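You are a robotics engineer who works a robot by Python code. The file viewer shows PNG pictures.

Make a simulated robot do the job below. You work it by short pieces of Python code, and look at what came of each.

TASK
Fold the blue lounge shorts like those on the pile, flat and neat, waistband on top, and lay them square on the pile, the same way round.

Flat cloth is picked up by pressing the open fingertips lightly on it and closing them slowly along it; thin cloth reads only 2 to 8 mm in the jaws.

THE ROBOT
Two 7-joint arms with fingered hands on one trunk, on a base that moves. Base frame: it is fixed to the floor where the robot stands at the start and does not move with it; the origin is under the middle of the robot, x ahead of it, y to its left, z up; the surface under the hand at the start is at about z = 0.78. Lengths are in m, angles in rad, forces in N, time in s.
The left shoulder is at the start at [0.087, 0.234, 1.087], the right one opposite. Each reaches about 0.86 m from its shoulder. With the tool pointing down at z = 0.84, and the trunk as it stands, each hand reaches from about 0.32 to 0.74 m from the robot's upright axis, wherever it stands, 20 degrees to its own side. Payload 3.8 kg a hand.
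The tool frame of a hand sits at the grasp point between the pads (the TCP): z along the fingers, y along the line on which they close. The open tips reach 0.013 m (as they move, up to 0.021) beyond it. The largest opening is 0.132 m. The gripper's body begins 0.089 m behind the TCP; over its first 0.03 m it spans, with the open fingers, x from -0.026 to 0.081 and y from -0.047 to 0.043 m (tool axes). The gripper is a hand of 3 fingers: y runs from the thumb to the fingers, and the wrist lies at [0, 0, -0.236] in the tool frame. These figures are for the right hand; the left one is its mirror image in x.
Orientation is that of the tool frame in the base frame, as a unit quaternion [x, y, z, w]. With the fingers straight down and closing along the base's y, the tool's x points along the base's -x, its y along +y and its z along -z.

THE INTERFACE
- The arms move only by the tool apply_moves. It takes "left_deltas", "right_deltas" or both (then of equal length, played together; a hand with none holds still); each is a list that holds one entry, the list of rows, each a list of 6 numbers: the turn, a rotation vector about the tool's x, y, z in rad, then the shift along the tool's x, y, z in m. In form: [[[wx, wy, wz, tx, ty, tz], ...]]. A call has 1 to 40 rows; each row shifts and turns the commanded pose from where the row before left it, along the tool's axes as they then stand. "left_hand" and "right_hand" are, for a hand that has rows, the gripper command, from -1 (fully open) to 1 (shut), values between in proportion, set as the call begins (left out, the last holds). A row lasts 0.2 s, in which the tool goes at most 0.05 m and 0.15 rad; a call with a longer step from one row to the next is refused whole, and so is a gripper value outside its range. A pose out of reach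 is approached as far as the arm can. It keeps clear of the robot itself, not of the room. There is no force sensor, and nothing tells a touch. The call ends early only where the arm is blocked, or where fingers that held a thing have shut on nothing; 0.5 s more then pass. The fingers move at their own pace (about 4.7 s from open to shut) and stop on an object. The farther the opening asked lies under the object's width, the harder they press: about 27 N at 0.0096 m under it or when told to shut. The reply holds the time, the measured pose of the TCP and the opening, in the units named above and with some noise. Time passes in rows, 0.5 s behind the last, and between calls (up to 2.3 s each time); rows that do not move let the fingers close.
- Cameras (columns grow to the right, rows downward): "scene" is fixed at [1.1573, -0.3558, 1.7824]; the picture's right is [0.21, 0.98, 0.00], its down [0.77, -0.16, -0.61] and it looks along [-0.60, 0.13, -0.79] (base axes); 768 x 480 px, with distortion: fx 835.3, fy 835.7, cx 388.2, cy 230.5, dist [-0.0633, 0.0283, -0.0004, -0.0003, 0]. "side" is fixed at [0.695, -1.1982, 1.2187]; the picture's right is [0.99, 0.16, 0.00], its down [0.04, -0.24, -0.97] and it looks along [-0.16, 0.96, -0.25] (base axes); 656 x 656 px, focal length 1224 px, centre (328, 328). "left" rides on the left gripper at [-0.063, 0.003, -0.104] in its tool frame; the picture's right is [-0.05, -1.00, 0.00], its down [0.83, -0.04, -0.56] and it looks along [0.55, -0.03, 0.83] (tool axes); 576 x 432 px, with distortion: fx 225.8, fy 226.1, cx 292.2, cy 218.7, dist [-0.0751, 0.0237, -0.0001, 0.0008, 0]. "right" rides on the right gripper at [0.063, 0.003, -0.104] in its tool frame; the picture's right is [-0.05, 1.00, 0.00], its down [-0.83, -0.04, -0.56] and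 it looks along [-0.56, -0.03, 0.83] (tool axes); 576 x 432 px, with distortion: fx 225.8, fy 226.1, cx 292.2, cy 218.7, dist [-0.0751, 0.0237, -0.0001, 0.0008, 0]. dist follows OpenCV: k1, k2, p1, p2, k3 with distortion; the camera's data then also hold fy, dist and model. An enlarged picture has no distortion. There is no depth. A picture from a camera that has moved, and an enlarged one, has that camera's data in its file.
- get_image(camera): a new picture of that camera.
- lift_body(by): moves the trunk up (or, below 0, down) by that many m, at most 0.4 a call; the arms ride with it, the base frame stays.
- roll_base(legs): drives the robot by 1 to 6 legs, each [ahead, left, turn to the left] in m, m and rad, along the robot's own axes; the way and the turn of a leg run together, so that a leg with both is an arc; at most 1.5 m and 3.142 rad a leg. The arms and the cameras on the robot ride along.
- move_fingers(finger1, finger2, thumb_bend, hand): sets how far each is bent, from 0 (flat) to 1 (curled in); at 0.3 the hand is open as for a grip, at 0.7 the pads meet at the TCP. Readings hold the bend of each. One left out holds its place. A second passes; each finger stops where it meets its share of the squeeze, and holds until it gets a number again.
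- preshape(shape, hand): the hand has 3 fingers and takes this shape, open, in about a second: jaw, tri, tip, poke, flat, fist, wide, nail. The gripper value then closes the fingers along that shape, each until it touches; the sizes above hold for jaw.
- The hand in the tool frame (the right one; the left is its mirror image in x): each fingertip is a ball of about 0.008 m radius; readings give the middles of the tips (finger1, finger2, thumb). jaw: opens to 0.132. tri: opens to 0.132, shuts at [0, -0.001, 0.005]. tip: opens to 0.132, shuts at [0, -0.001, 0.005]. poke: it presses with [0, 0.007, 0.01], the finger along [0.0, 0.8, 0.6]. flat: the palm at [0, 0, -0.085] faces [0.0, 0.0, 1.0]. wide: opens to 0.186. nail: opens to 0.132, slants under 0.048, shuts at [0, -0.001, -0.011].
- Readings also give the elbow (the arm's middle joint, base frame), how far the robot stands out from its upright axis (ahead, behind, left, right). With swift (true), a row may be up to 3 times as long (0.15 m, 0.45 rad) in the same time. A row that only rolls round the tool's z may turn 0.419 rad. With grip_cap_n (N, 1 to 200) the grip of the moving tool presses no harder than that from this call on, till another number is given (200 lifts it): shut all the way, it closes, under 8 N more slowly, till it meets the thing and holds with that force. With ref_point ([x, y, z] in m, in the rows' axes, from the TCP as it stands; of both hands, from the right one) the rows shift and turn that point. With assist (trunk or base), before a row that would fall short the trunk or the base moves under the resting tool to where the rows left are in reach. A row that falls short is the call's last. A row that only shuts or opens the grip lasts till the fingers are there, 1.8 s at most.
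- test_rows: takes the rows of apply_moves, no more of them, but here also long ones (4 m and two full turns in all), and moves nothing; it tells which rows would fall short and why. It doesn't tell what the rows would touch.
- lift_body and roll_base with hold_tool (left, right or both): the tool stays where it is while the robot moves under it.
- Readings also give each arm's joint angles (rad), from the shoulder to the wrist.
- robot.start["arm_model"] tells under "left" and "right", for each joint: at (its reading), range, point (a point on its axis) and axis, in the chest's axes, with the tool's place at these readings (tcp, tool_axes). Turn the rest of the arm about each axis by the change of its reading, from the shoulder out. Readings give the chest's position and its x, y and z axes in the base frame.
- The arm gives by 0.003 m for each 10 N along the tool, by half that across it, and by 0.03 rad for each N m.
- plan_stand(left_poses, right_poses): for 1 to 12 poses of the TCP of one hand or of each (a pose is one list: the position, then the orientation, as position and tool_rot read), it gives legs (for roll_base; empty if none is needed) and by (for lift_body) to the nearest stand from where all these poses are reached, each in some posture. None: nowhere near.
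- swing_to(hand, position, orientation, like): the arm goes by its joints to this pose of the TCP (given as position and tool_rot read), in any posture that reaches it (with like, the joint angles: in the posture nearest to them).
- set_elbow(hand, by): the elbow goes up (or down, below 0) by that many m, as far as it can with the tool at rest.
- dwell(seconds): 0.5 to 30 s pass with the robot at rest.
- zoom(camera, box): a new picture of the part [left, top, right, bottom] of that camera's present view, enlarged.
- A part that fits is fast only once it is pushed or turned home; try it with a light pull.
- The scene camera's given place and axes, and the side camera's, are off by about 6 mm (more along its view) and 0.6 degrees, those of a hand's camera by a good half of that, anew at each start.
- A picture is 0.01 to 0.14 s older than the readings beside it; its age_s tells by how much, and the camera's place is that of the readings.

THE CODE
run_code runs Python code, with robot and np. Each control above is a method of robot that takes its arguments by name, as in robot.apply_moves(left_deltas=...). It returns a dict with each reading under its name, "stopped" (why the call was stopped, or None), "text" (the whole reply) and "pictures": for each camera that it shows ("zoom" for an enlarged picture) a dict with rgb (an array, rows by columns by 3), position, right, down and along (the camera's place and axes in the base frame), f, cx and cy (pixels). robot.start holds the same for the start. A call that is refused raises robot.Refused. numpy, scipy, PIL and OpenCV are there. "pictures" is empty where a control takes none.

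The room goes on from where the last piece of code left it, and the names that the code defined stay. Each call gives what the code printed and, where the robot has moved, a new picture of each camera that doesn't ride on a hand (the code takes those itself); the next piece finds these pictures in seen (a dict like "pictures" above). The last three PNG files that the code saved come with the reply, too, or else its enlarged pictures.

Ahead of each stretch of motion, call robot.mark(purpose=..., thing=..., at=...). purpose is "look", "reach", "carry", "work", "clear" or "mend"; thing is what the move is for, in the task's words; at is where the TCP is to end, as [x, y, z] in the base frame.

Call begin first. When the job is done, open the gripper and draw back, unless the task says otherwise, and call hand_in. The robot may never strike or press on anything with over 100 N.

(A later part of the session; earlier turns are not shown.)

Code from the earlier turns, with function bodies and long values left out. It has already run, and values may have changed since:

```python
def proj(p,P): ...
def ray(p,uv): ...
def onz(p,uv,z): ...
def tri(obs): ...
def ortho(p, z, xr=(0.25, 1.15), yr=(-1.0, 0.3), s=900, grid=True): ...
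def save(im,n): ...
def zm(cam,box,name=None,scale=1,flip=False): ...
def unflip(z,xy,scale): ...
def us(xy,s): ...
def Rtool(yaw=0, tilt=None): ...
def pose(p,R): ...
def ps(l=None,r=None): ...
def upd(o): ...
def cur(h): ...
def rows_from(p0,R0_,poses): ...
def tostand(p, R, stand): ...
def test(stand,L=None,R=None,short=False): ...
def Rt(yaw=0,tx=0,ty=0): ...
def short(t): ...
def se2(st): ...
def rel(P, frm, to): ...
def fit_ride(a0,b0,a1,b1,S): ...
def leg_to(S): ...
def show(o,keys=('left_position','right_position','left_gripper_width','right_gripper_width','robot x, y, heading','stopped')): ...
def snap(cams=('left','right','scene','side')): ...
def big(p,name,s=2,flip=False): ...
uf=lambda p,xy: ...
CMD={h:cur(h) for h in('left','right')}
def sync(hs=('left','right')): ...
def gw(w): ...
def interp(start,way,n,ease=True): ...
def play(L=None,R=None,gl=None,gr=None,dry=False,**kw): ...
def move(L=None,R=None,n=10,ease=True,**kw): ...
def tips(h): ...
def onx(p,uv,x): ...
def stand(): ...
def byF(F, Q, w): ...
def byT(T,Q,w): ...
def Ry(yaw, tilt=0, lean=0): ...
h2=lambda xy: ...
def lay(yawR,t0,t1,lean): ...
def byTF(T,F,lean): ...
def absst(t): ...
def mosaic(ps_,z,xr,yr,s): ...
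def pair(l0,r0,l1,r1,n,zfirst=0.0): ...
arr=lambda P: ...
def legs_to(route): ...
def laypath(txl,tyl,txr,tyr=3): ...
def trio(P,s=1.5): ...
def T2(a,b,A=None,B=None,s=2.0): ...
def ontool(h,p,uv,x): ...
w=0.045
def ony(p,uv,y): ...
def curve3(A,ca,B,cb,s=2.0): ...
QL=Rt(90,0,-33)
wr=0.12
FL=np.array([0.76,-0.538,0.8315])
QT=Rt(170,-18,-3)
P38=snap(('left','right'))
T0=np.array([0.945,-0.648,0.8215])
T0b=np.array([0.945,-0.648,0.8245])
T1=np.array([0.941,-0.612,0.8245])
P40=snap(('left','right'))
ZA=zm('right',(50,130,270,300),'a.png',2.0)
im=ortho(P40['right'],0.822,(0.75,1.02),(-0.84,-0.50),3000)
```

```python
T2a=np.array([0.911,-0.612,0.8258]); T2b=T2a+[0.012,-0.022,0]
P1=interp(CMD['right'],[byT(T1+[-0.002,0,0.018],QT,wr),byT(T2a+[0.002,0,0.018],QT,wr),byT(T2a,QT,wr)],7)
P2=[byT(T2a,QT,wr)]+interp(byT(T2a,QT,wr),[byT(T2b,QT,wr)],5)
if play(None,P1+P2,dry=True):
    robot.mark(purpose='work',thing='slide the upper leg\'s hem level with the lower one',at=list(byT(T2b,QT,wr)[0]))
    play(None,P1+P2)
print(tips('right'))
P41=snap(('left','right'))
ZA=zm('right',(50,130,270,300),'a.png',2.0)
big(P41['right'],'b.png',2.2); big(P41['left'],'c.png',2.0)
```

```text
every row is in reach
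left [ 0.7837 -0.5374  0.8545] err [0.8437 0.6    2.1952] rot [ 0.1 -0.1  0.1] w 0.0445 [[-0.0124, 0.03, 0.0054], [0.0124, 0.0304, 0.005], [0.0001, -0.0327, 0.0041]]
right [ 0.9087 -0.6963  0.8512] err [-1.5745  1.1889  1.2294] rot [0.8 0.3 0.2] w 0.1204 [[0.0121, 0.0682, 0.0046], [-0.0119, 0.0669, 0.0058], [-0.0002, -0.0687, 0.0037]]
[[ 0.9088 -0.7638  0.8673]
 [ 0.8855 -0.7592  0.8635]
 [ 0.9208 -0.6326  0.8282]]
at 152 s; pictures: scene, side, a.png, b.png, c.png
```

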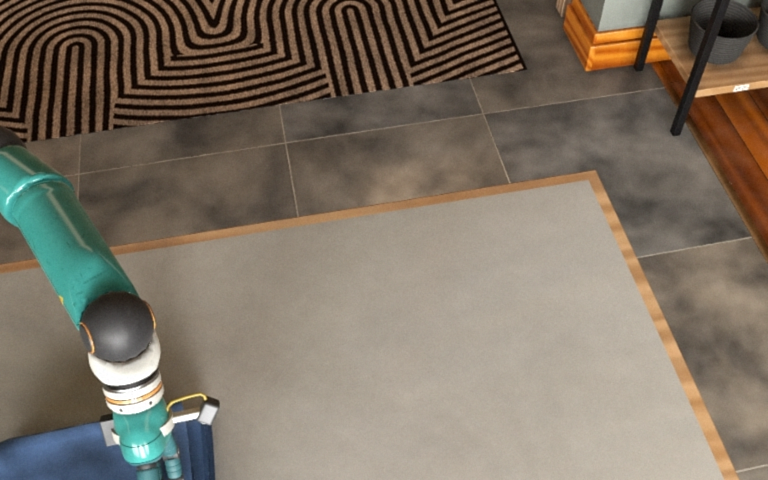

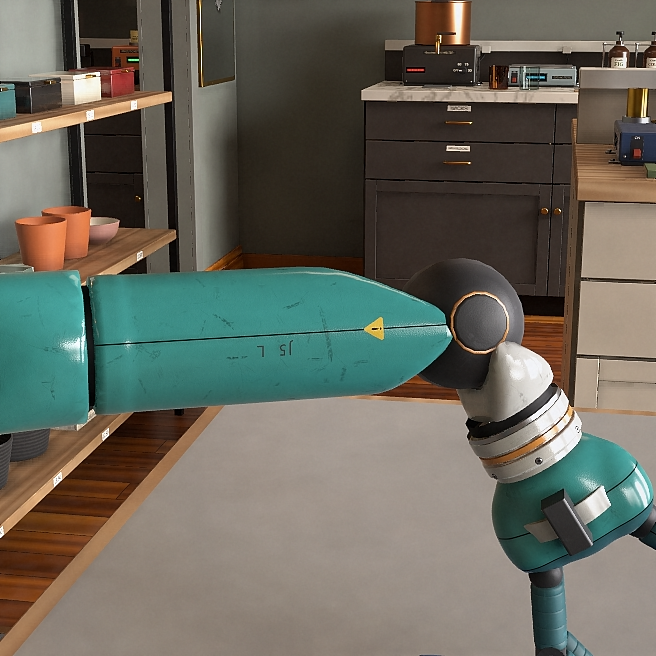

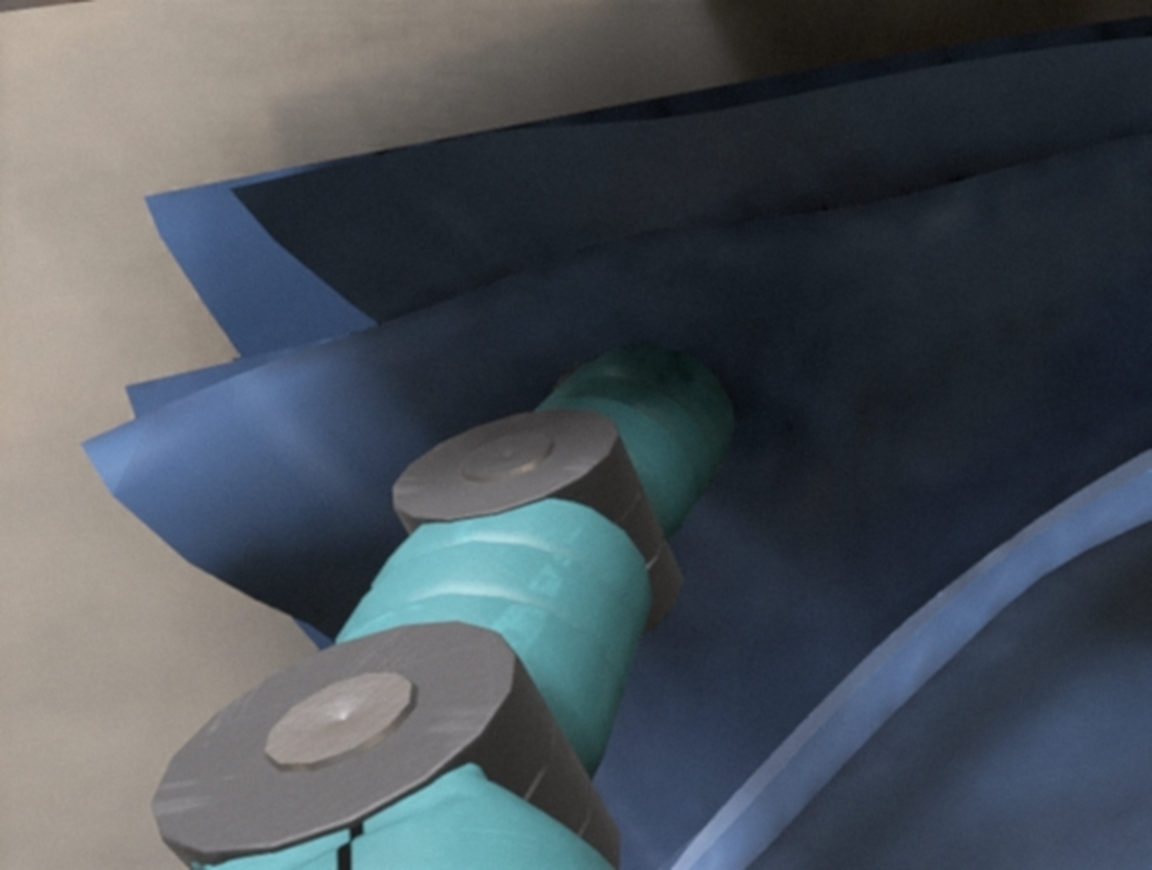

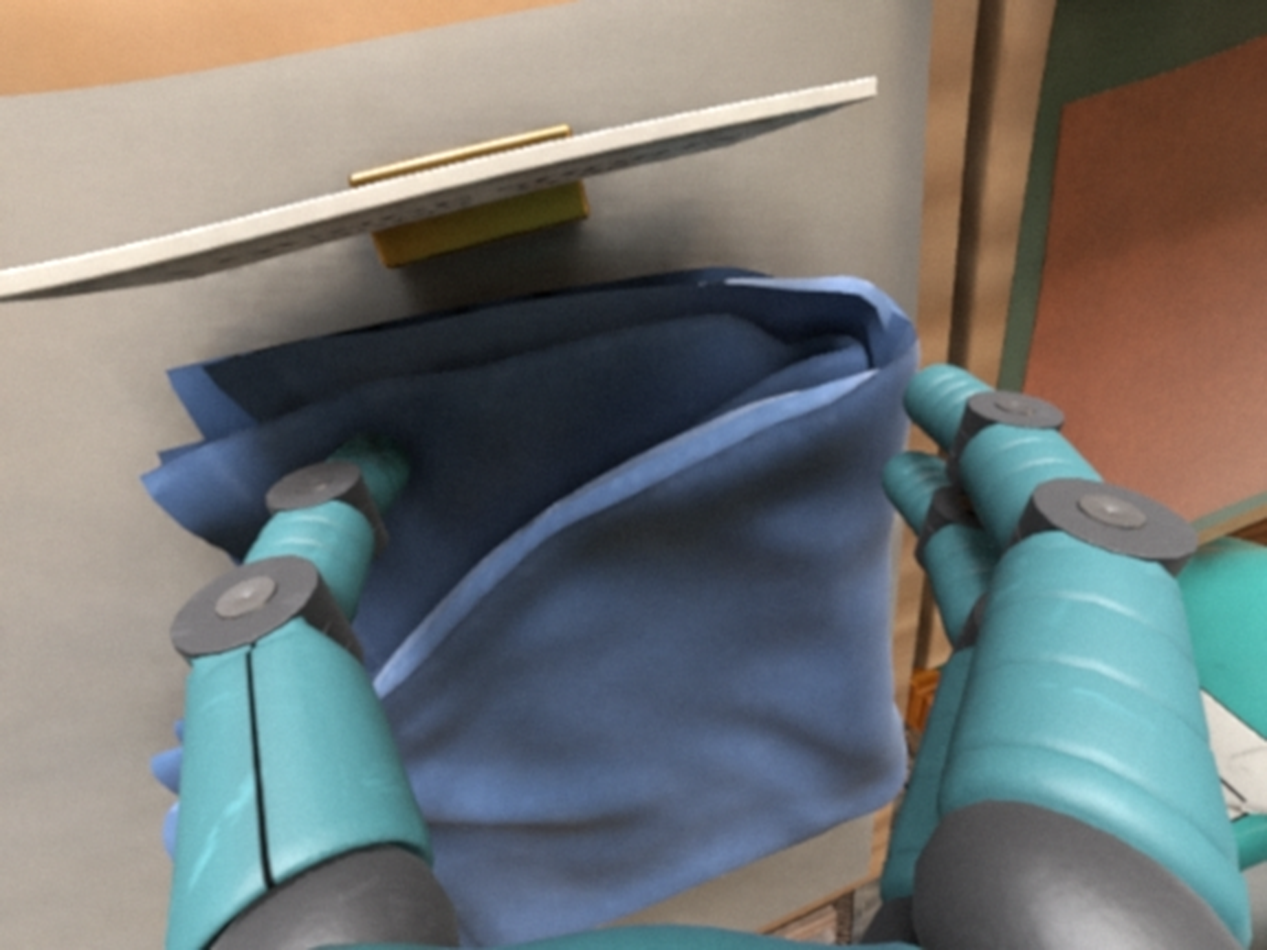

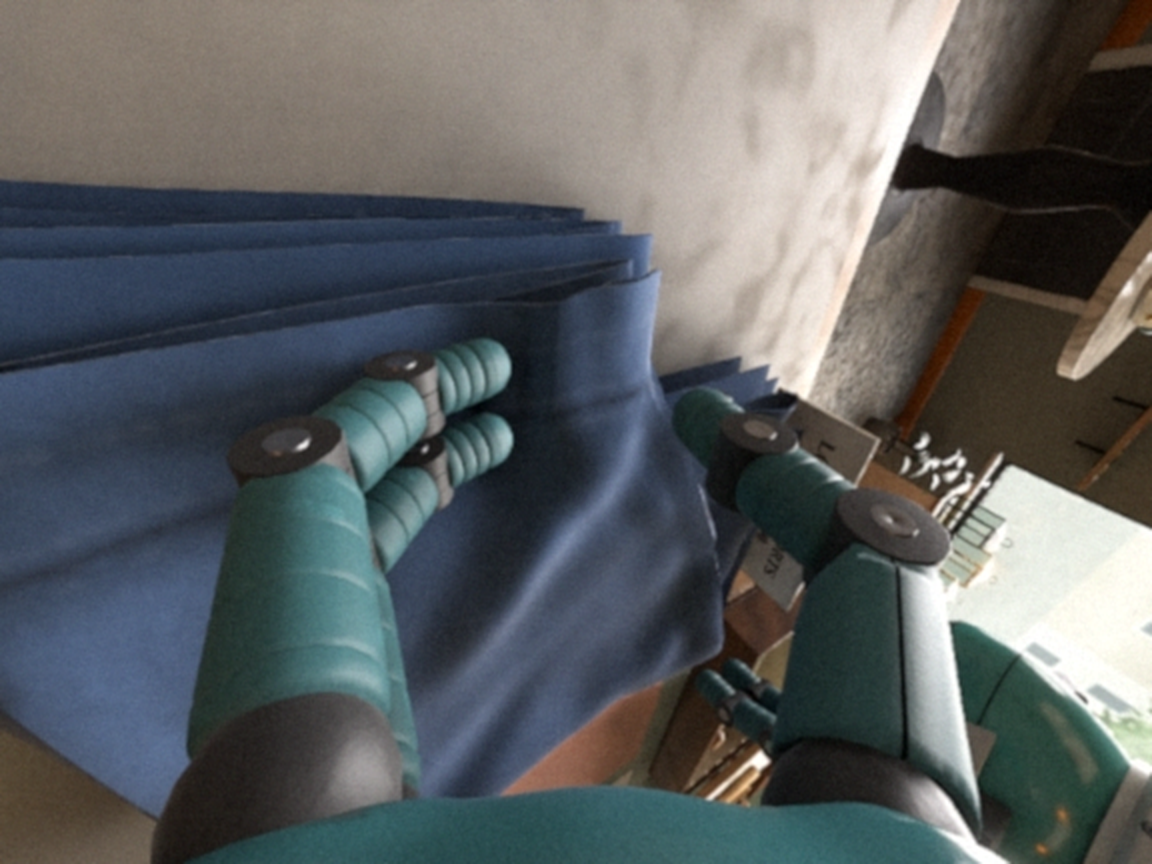

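```python
print('U hem',onz(ZA,(233/2,188/2),0.822),'Lw hem',onz(ZA,(82/2,444/2),0.824),'pile top',onz(ZA,(126/2,386/2),0.812))
QL2=Rt(90,0,-20); QR2=Rt(180,16,0)
FL2=np.array([0.680,-0.772,0.837]); FR2=np.array([0.888,-0.775,0.832])
Lw=[byF(FL+[0,0,0.035],QL,w),byF([0.70,-0.68,0.90],Rt(90,0,-24),w),byF(FL2+[0,0,0.05],QL2,w)]
Rw=[byT(T2b+[0,0,0.03],QT,wr),byF(FR2+[0,0,0.06],QR2,wr)]
if move(Lw,Rw,n=12,dry=True):
    robot.mark(purpose='reach',thing='cross fold of the blue lounge shorts',at=list(byF(FL2,QL2,w)[0]))
    move(Lw,Rw,n=12)
P42=snap(('left','right'))
big(P42['right'],'b.png',2.2); big(P42['left'],'a.png',2.2)
```

```text
U hem [ 0.9566 -0.6059  0.822 ] Lw hem [ 0.9374 -0.5792  0.824 ] pile top [ 0.9395 -0.5782  0.812 ]
every row is in reach
left [ 0.7079 -0.7716  0.9027] err [0.9495 0.4    0.5699] rot [ 0.3 -0.2  0.1] w 0.0449 [[-0.0119, 0.0308, 0.0047], [0.0124, 0.0304, 0.005], [0.0001, -0.0327, 0.0041]]
right [ 0.8879 -0.7113  0.9148] err [-0.1    -0.2876 -0.7496] rot [ 0.2  0.1 -0.1] w 0.1193 [[0.0121, 0.0682, 0.0046], [-0.0119, 0.0669, 0.0058], [-0.0002, -0.0687, 0.0037]]
at 155 s; pictures: scene, side, b.png, a.png
```

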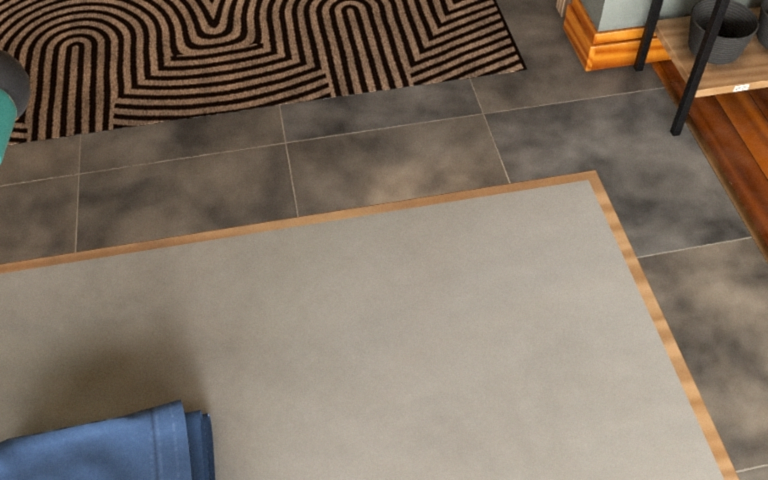

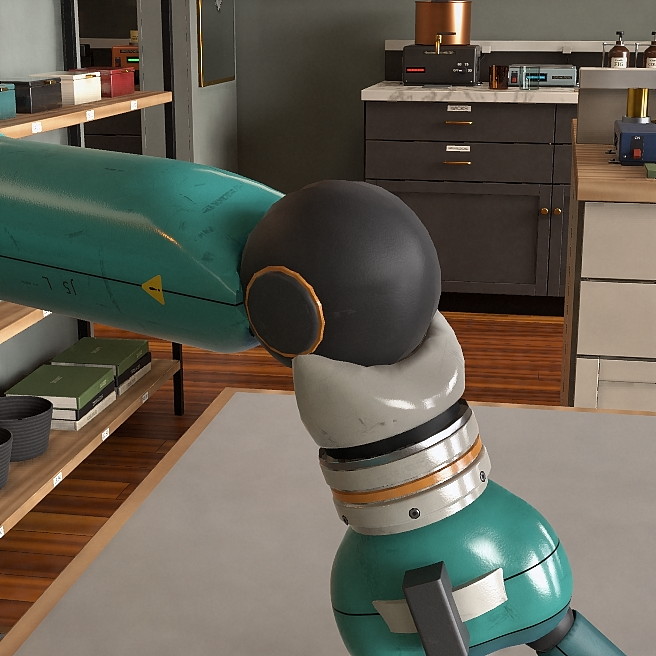

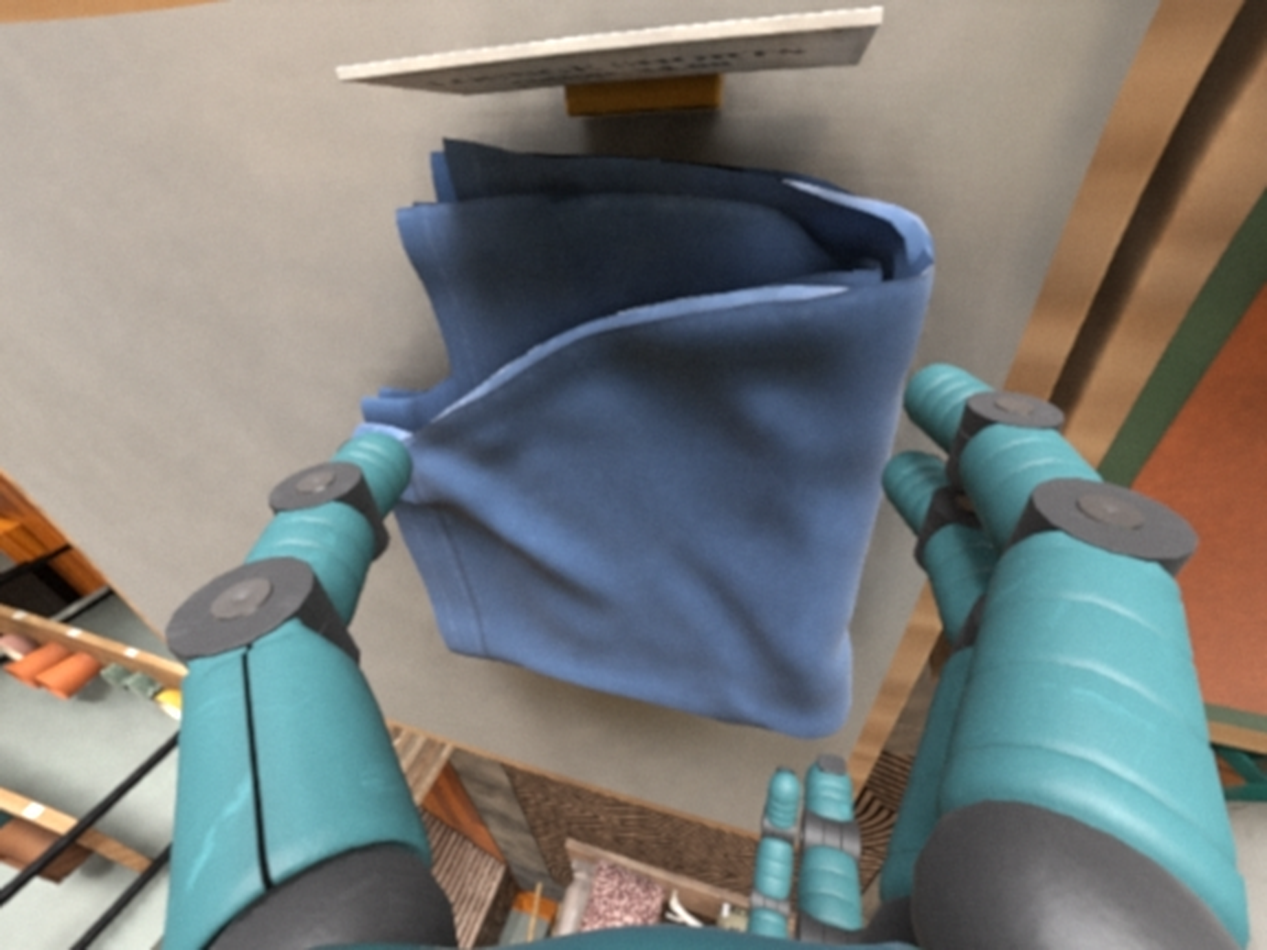

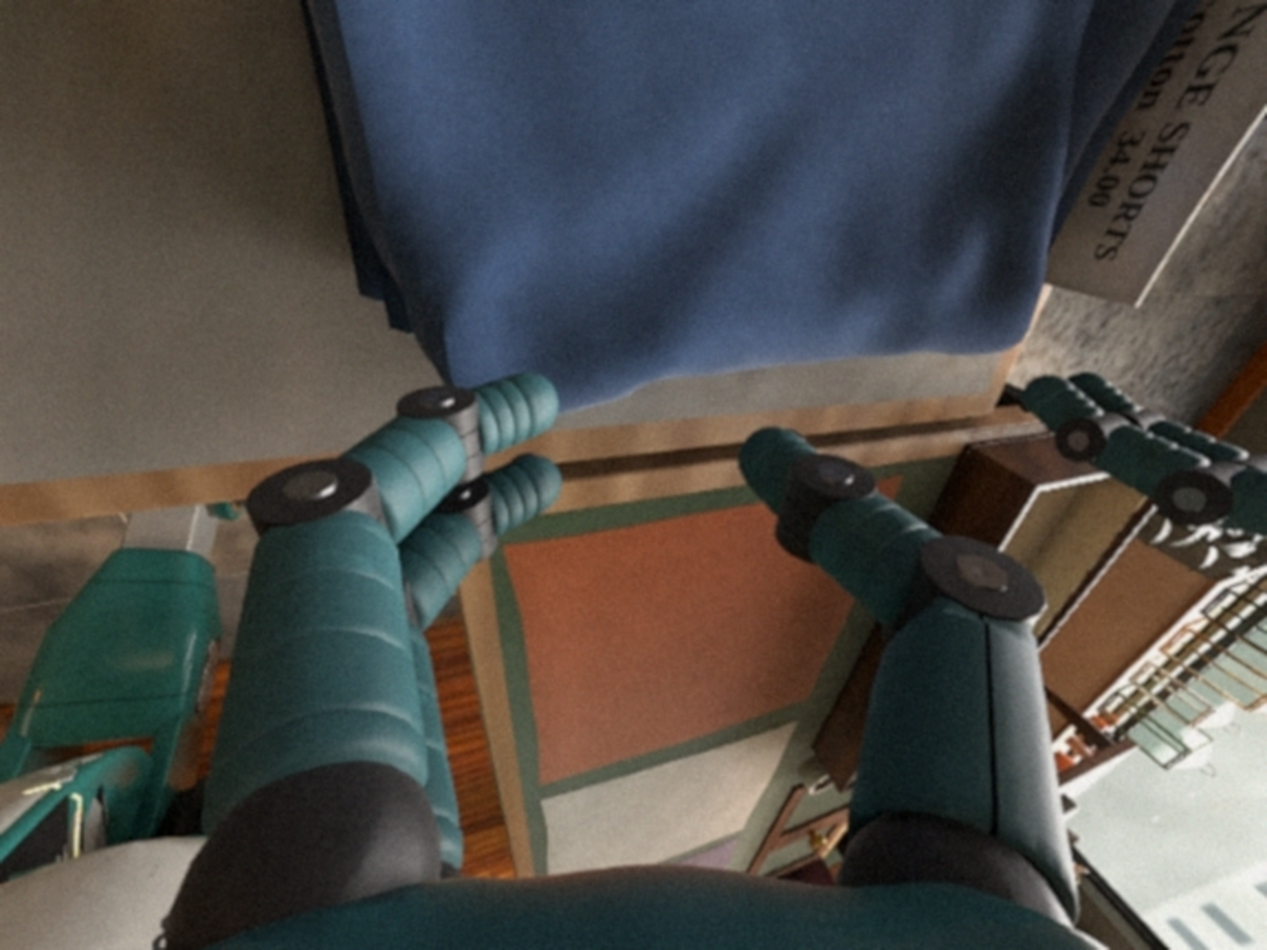

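```python
curve3(P42['left'],[(1083,20),(1070,120),(1055,210),(1043,290),(1025,338)],P42['right'],[(440,415),(520,358),(600,322),(680,300),(780,286),(850,288),(890,282),(928,272),(932,245)],s=2.2)
print('hems',tri([(P42['right'],(445/2.2,139/2.2)),(ZA,(233/2,188/2))]),tri([(P42['right'],(397/2.2,210/2.2)),(ZA,(82/2,444/2))]))
print('band end',tri([(P42['right'],(848/2.2,289/2.2)),(P41['right'],(872/2.2,372/2.2))]))
ZC=zm('right',(330,65,450,155),'c.png',2.0)
```

```text
(1083, 20) [ 0.8914 -0.6561  0.8385] 1.7 [557. 341.]
(1070, 120) [ 0.9023 -0.6835  0.8418] 1.6 [618. 317.]
(1055, 210) [ 0.9105 -0.7136  0.8456] 1.7 [698. 297.]
(1043, 290) [ 0.9158 -0.7447  0.8517] 1.6 [796. 286.]
(1025, 338) [ 0.919  -0.7701  0.8516] 1.7 [900. 279.]
hems (array([ 0.96  , -0.6127,  0.829 ]), [0.0038896321274073022, 0.003889632127407449]) (array([ 0.9402, -0.5876,  0.8328]), [0.0016805470326468135, 0.0016805470326470293])
band end (array([ 0.9158, -0.7572,  0.8574]), [0.0011737689225295028, 0.001173768922529663])
at 155 s; pictures: c.png
```

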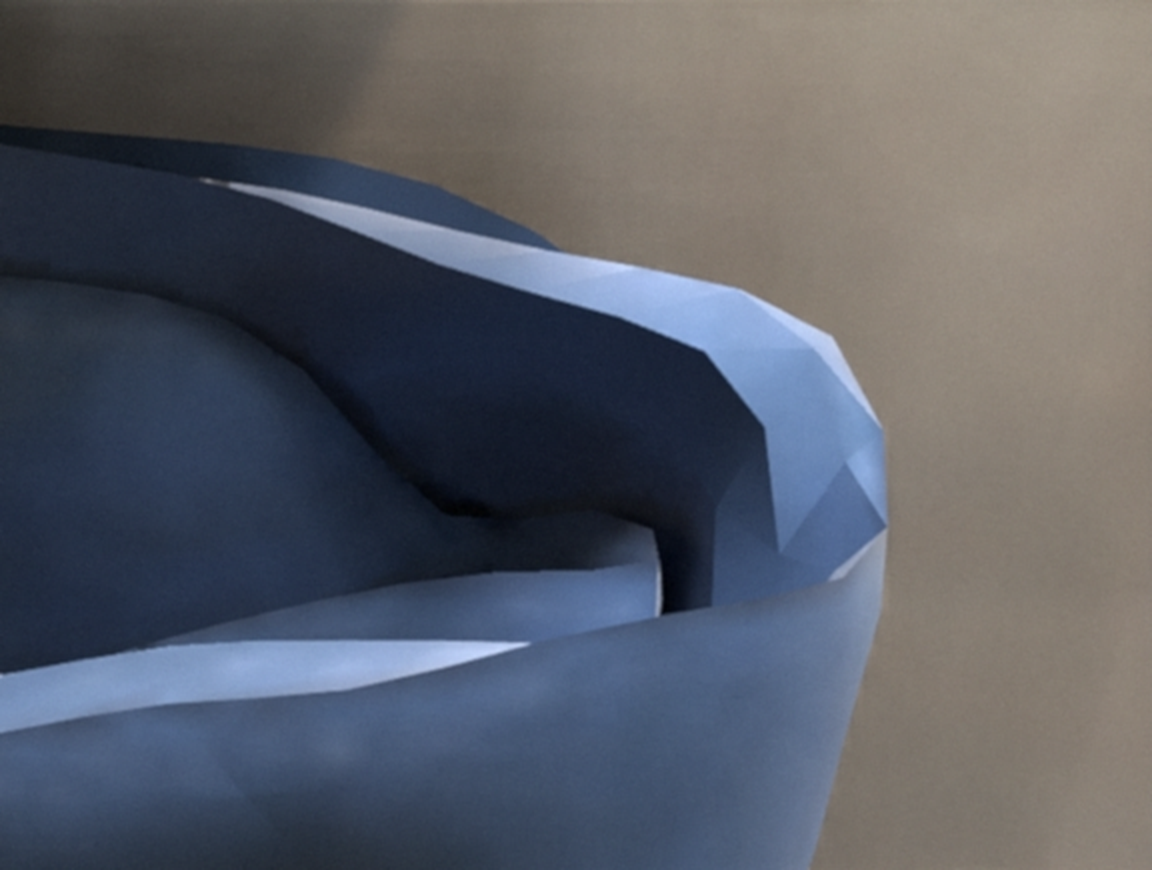

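```python
FR2=np.array([0.901,-0.774,0.830]); FL2=np.array([0.678,-0.772,0.8345])
robot.mark(purpose='work',thing='press the cross fold of the shorts flat',at=list(byF(FR2,QR2,wr)[0]))
move([byF(FL2,QL2,w)],[byF(FR2+[0,0,0.035],QR2,wr),byF(FR2,QR2,wr)],n=7)
print(tips('left'),tips('right'))
P43=snap(('left','right'))
big(P43['right'],'b.png',2.2); big(P43['left'],'a.png',2.2)
```

```text
left [ 0.7058 -0.7718  0.8509] err [0.8495 0.2    1.2699] rot [ 0.2 -0.1  0.1] w 0.0445 [[-0.0118, 0.0288, 0.005], [0.0124, 0.0304, 0.005], [0.0001, -0.0327, 0.0041]]
right [ 0.901  -0.7103  0.8541] err [ 0.     -0.2876  0.5504] rot [-0.3  0.1 -0.1] w 0.1193 [[0.0121, 0.0682, 0.0046], [-0.0124, 0.0693, 0.0048], [-0.0002, -0.0687, 0.0037]]
[[ 0.6804 -0.76    0.8363]
 [ 0.679  -0.7842  0.8357]
 [ 0.7379 -0.7719  0.8583]] [[ 0.9129 -0.7747  0.8311]
 [ 0.8884 -0.7757  0.8307]
 [ 0.9009 -0.6432  0.8692]]
at 157 s; pictures: scene, side, b.png, a.png
```

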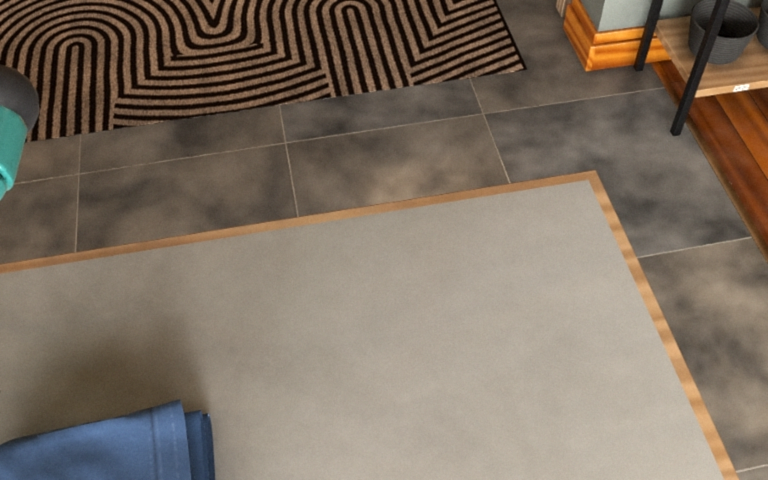

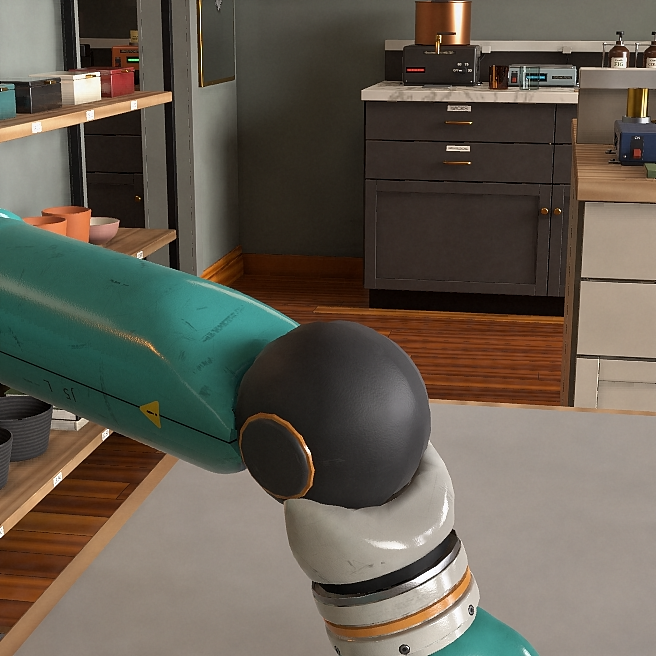

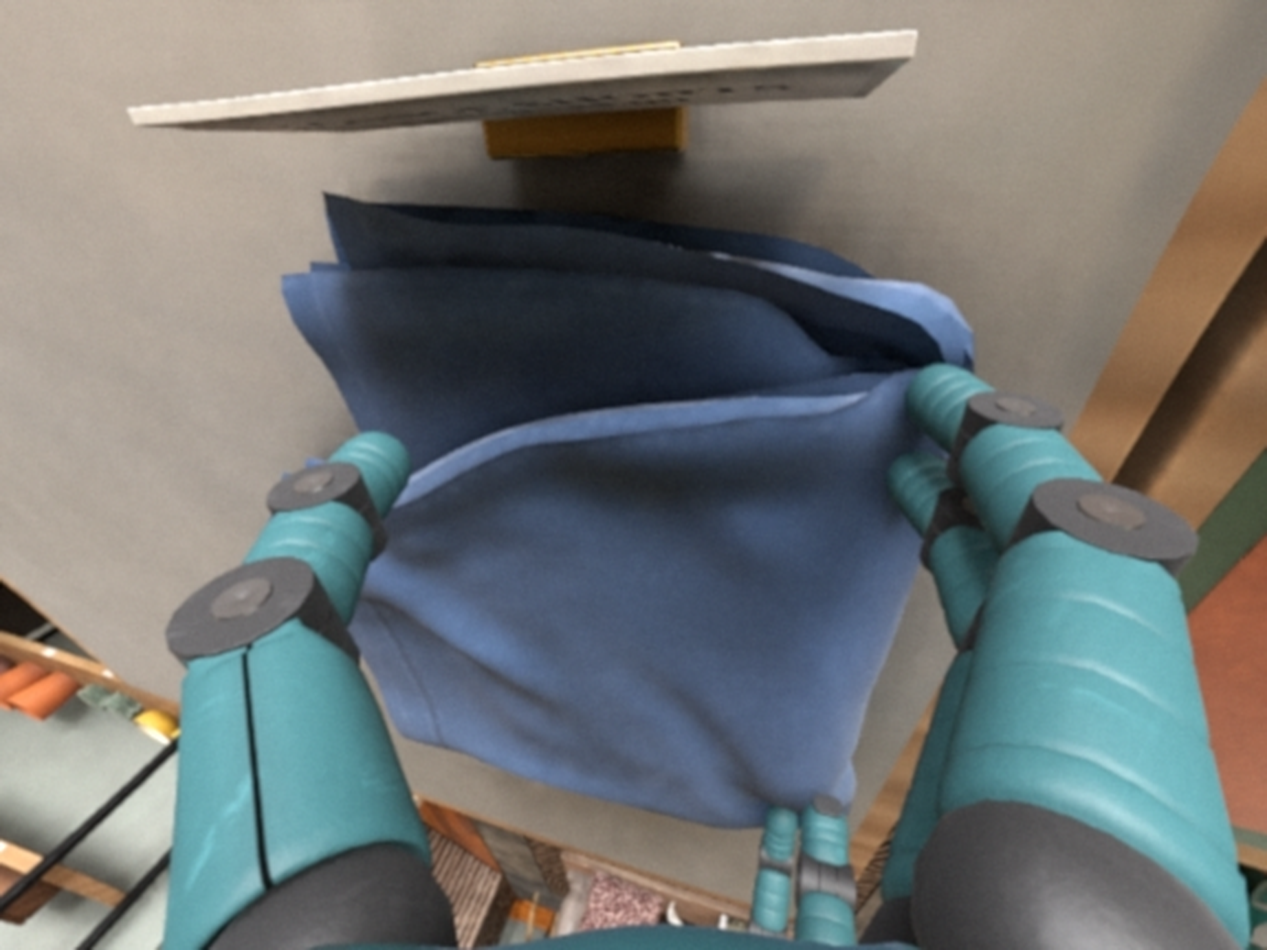

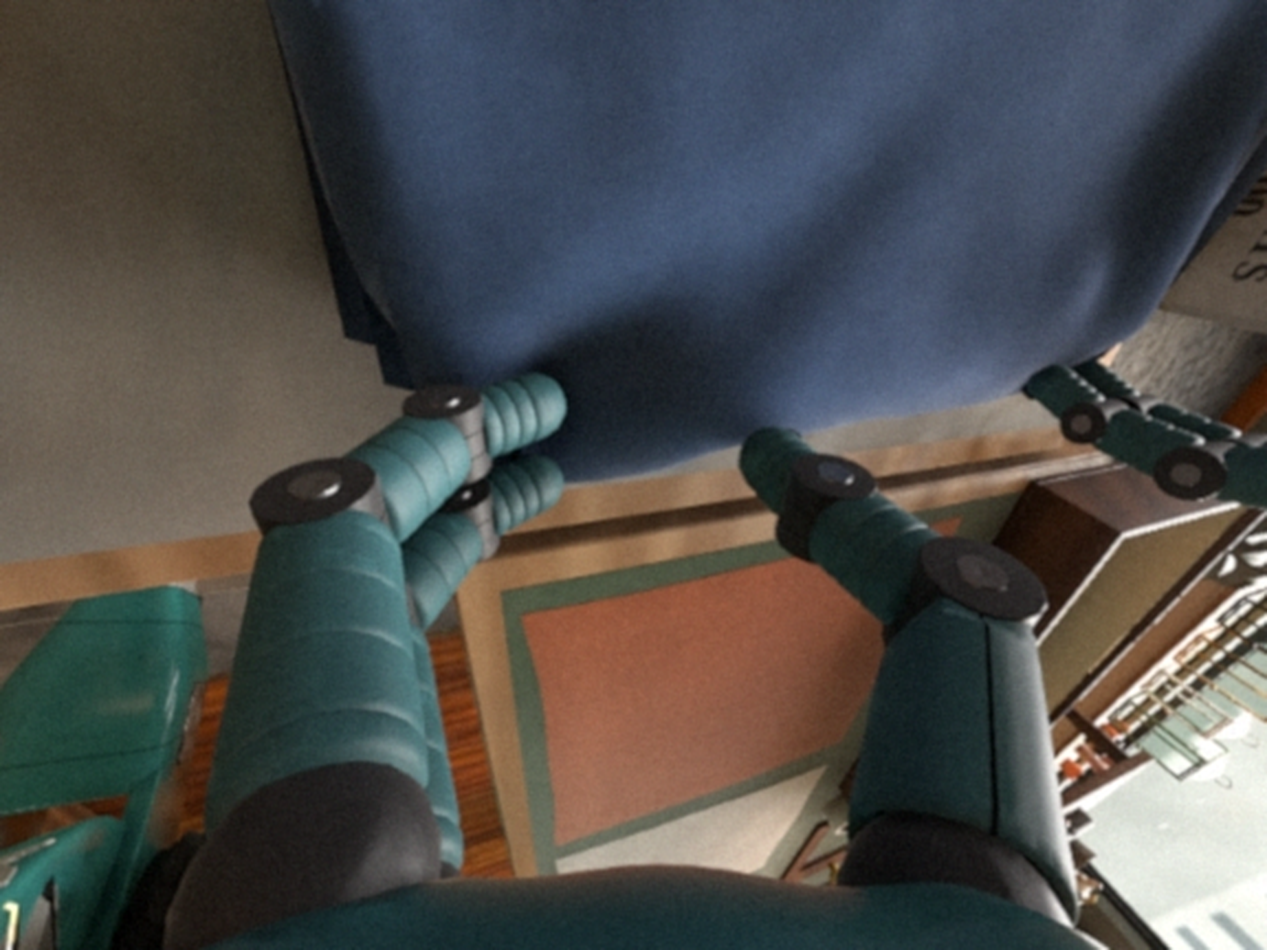

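```python
FR3=FR2+[0.002,-0.009,-0.0028]; FL3=FL2+[-0.003,-0.001,-0.001]
move([byF(FL3,QL2,w)],[byF(FR2+[0,-0.001,-0.002],QR2,wr),byF(FR3,QR2,wr)],n=4)
print(tips('left'),tips('right'))
robot.mark(purpose='clear',thing='blue lounge shorts',at=[0.65,-0.74,1.0])
Lw=[byF(FL3+[-0.003,0,0.04],QL2,w),((0.68,-0.76,0.93),Rt(90,14,-12)),((0.67,-0.74,1.0),Rt(90,32,0))]
Rw=[byF(FR3+[0,0,0.04],QR2,wr),((0.905,-0.73,0.94),Rt(180,22,0)),((0.915,-0.74,0.98),Rt(180,28,0))]
if move(Lw,Rw,n=10,dry=True):
    PL=interp(CMD['left'],Lw,10); PR=interp(CMD['right'],Rw,10)
    play(PL[:3],PR[:3]) if False else None
    play(PL,PR)
P44=snap()
ZL=zm('left',(245,30,515,285),'a.png',2.0)
ZR=zm('right',(195,80,450,330),'b.png',2.0)
im=ortho(ZL,0.825,(0.58,1.02),(-0.86,-0.44),2000); im2=ortho(ZR,0.825,(0.58,1.02),(-0.86,-0.44),2000); save(np.concatenate([im,im2],1),'c.png')
```

```text
left [ 0.7038 -0.7726  0.8504] err [1.8495 0.4    1.7699] rot [ 0.3 -0.  -0. ] w 0.0439 [[-0.0118, 0.0288, 0.005], [0.0124, 0.0304, 0.005], [0.0001, -0.0327, 0.0041]]
right [ 0.9027 -0.7194  0.8505] err [-0.3    -0.3876 -0.2496] rot [-0.   0.1 -0.1] w 0.1193 [[0.0121, 0.0682, 0.0046], [-0.0114, 0.0677, 0.0057], [-0.0002, -0.0687, 0.0037]]
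[[ 0.6785 -0.7607  0.8359]
 [ 0.6769 -0.7849  0.8352]
 [ 0.7359 -0.7728  0.8577]] [[ 0.9146 -0.7837  0.8273]
 [ 0.8911 -0.7829  0.8264]
 [ 0.9026 -0.6523  0.8659]]
every row is in reach
left [ 0.6712 -0.7398  1.0005] err [1.2 0.2 0.5] rot [-0.1  0.2  0.2] w 0.0449 [[-0.0119, 0.0311, 0.0054], [0.0124, 0.0304, 0.005], [0.0001, -0.0327, 0.0041]]
right [ 0.9158 -0.7398  0.9794] err [ 0.8  0.2 -0.6] rot [ 0.2 -0.1 -0.1] w 0.1197 [[0.0121, 0.0682, 0.0046], [-0.0117, 0.0683, 0.0053], [-0.0002, -0.0687, 0.0037]]
at 161 s; pictures: scene, side, a.png, b.png, c.png
```

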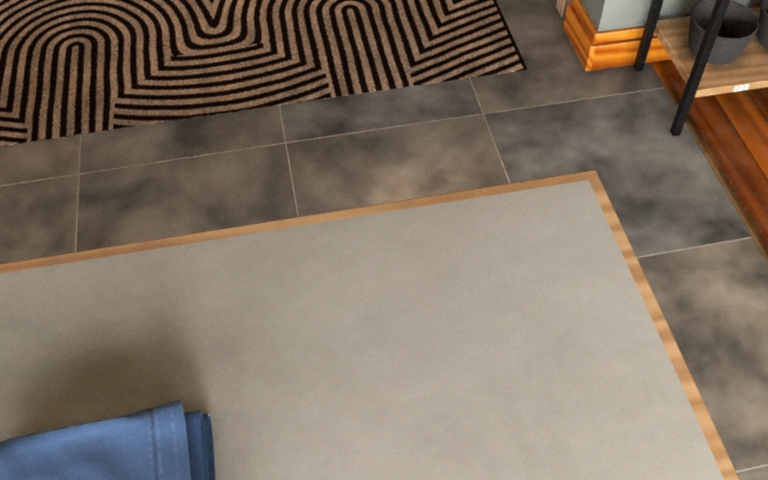

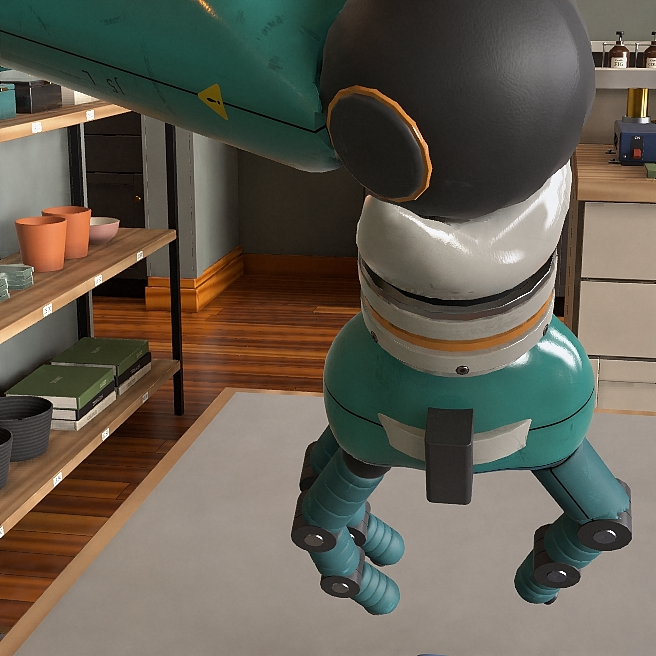

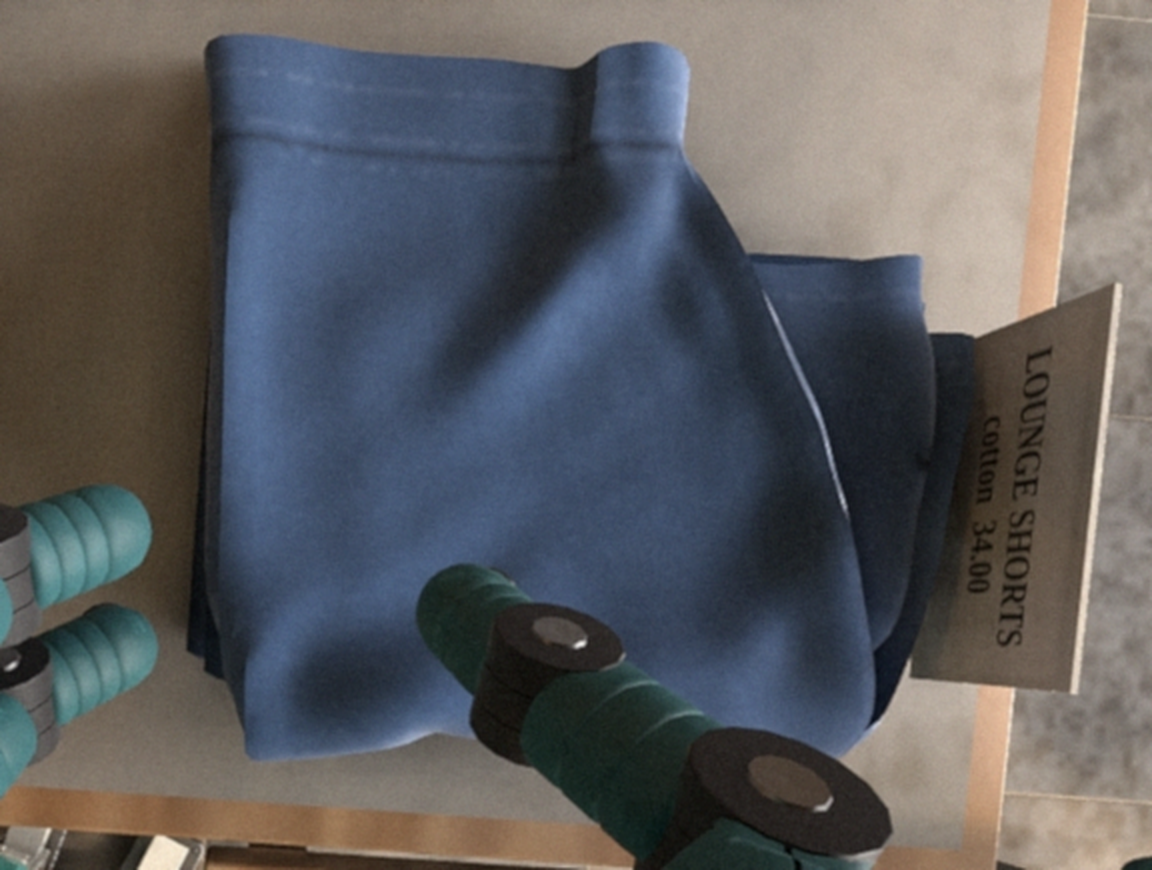

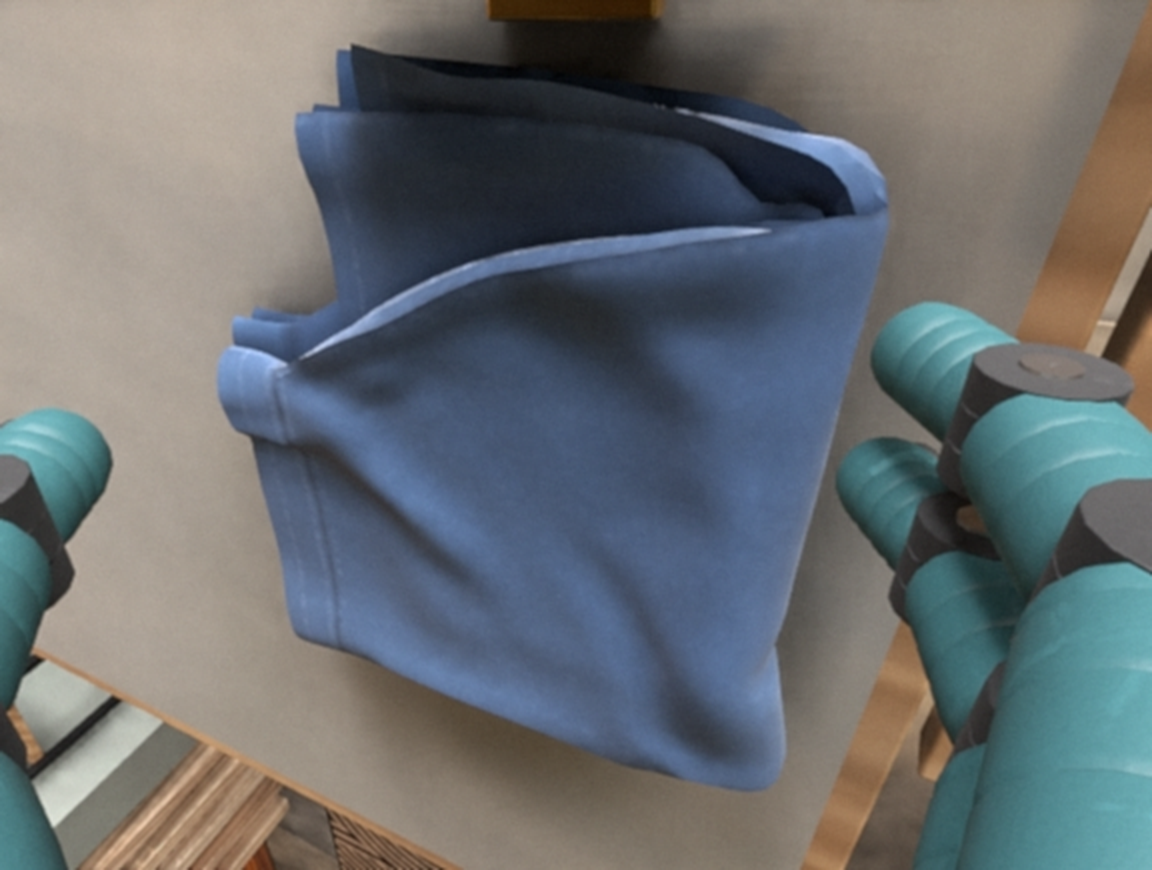

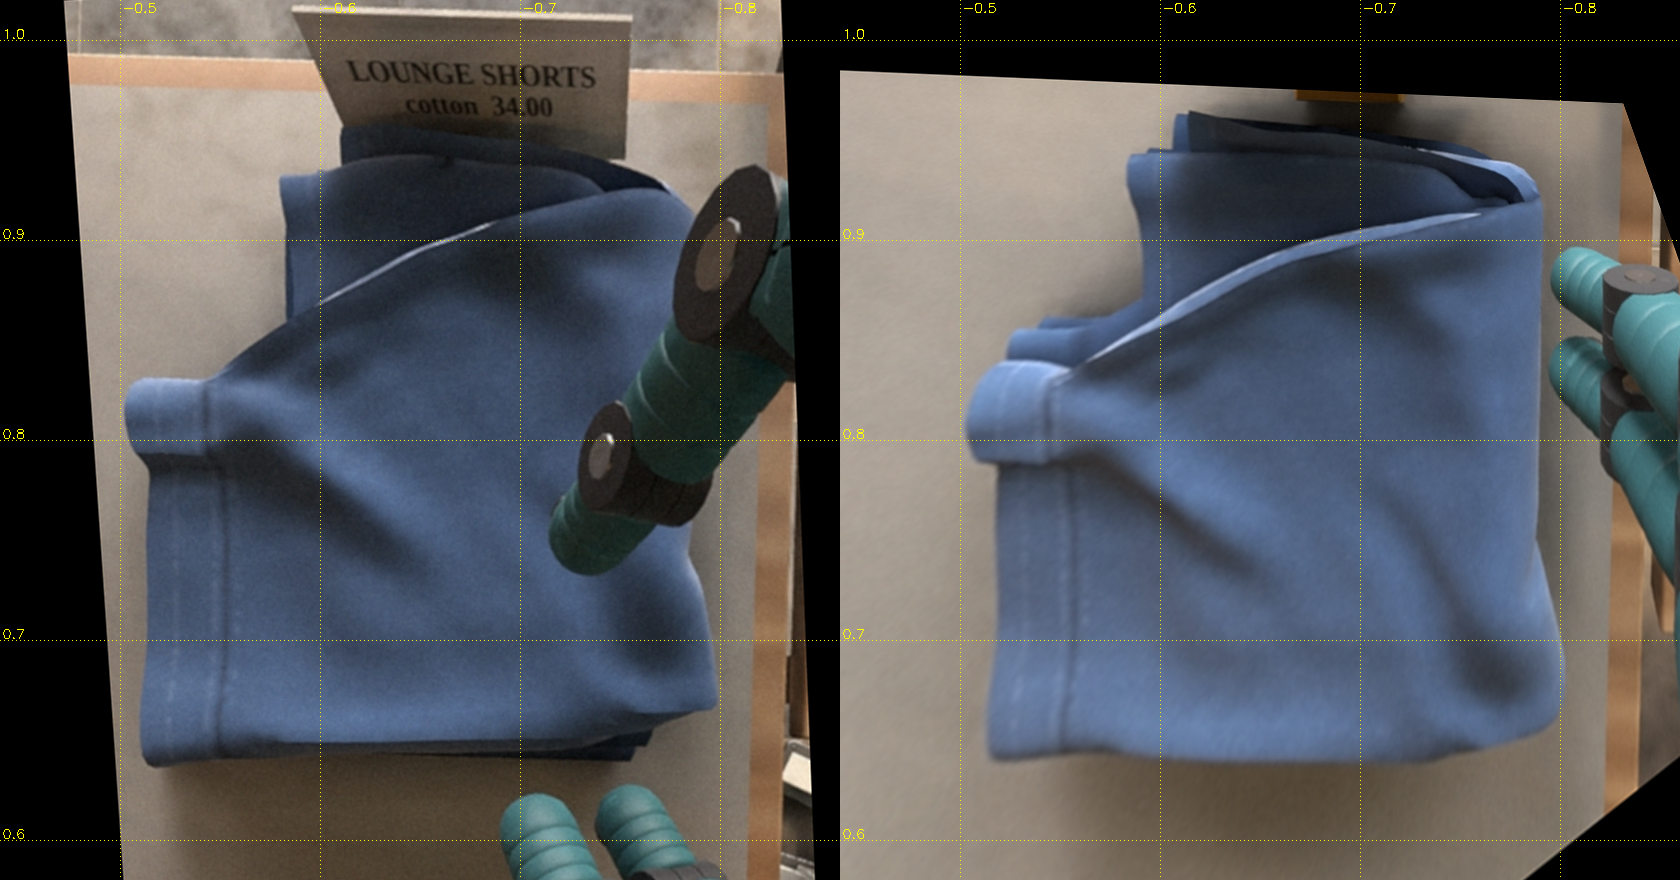

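```python
print('rim'); curve3(ZL,[(690,165),(745,250),(790,345),(830,450),(855,550),(870,630),(874,700)],ZR,[(290,362),(340,333),(410,292),(480,260),(560,243),(650,234),(770,230),(830,218),(886,208)])
for n,a,b in [('U hem',(974,337),(352,45)),('Lw hem',(921,256),(297,114)),('U waist corner',(688,68),(232,346)),('kink',(596,52),(236,432)),('near waist',(206,48),(296,634)),('near fold',(250,757),(772,784))]:
    print(n,T2(a,b))
ZC=zm('right',(345,95,425,155),'c.png',1.8)
ZD=zm('left',(400,180,500,290),'b.png',1.8)
```

```text
rim
(690, 165) [ 0.8344 -0.5508  0.8221] 2.7 [290. 362.]
(745, 250) [ 0.855  -0.5865  0.8298] 1.8 [332. 338.]
(790, 345) [ 0.8734 -0.6217  0.8362] 1.8 [377. 311.]
(830, 450) [ 0.8943 -0.6612  0.8337] 1.7 [465. 267.]
(855, 550) [ 0.9066 -0.7005  0.8345] 1.8 [566. 242.]
(870, 630) [ 0.9133 -0.7356  0.8349] 1.7 [685. 233.]
(874, 700) [ 0.9172 -0.7637  0.8349] 1.8 [785. 227.]
U hem (array([ 0.964 , -0.6087,  0.8173]), np.float64(0.6))
Lw hem (array([ 0.941 , -0.5754,  0.8142]), np.float64(1.1))
U waist corner (array([ 0.8338, -0.5085,  0.8167]), np.float64(2.7))
kink (array([ 0.7909, -0.5122,  0.8291]), np.float64(1.0))
near waist (array([ 0.6371, -0.5128,  0.8213]), np.float64(0.8))
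near fold (array([ 0.6675, -0.799 ,  0.8256]), np.float64(1.5))
at 161 s; pictures: c.png, b.png
```

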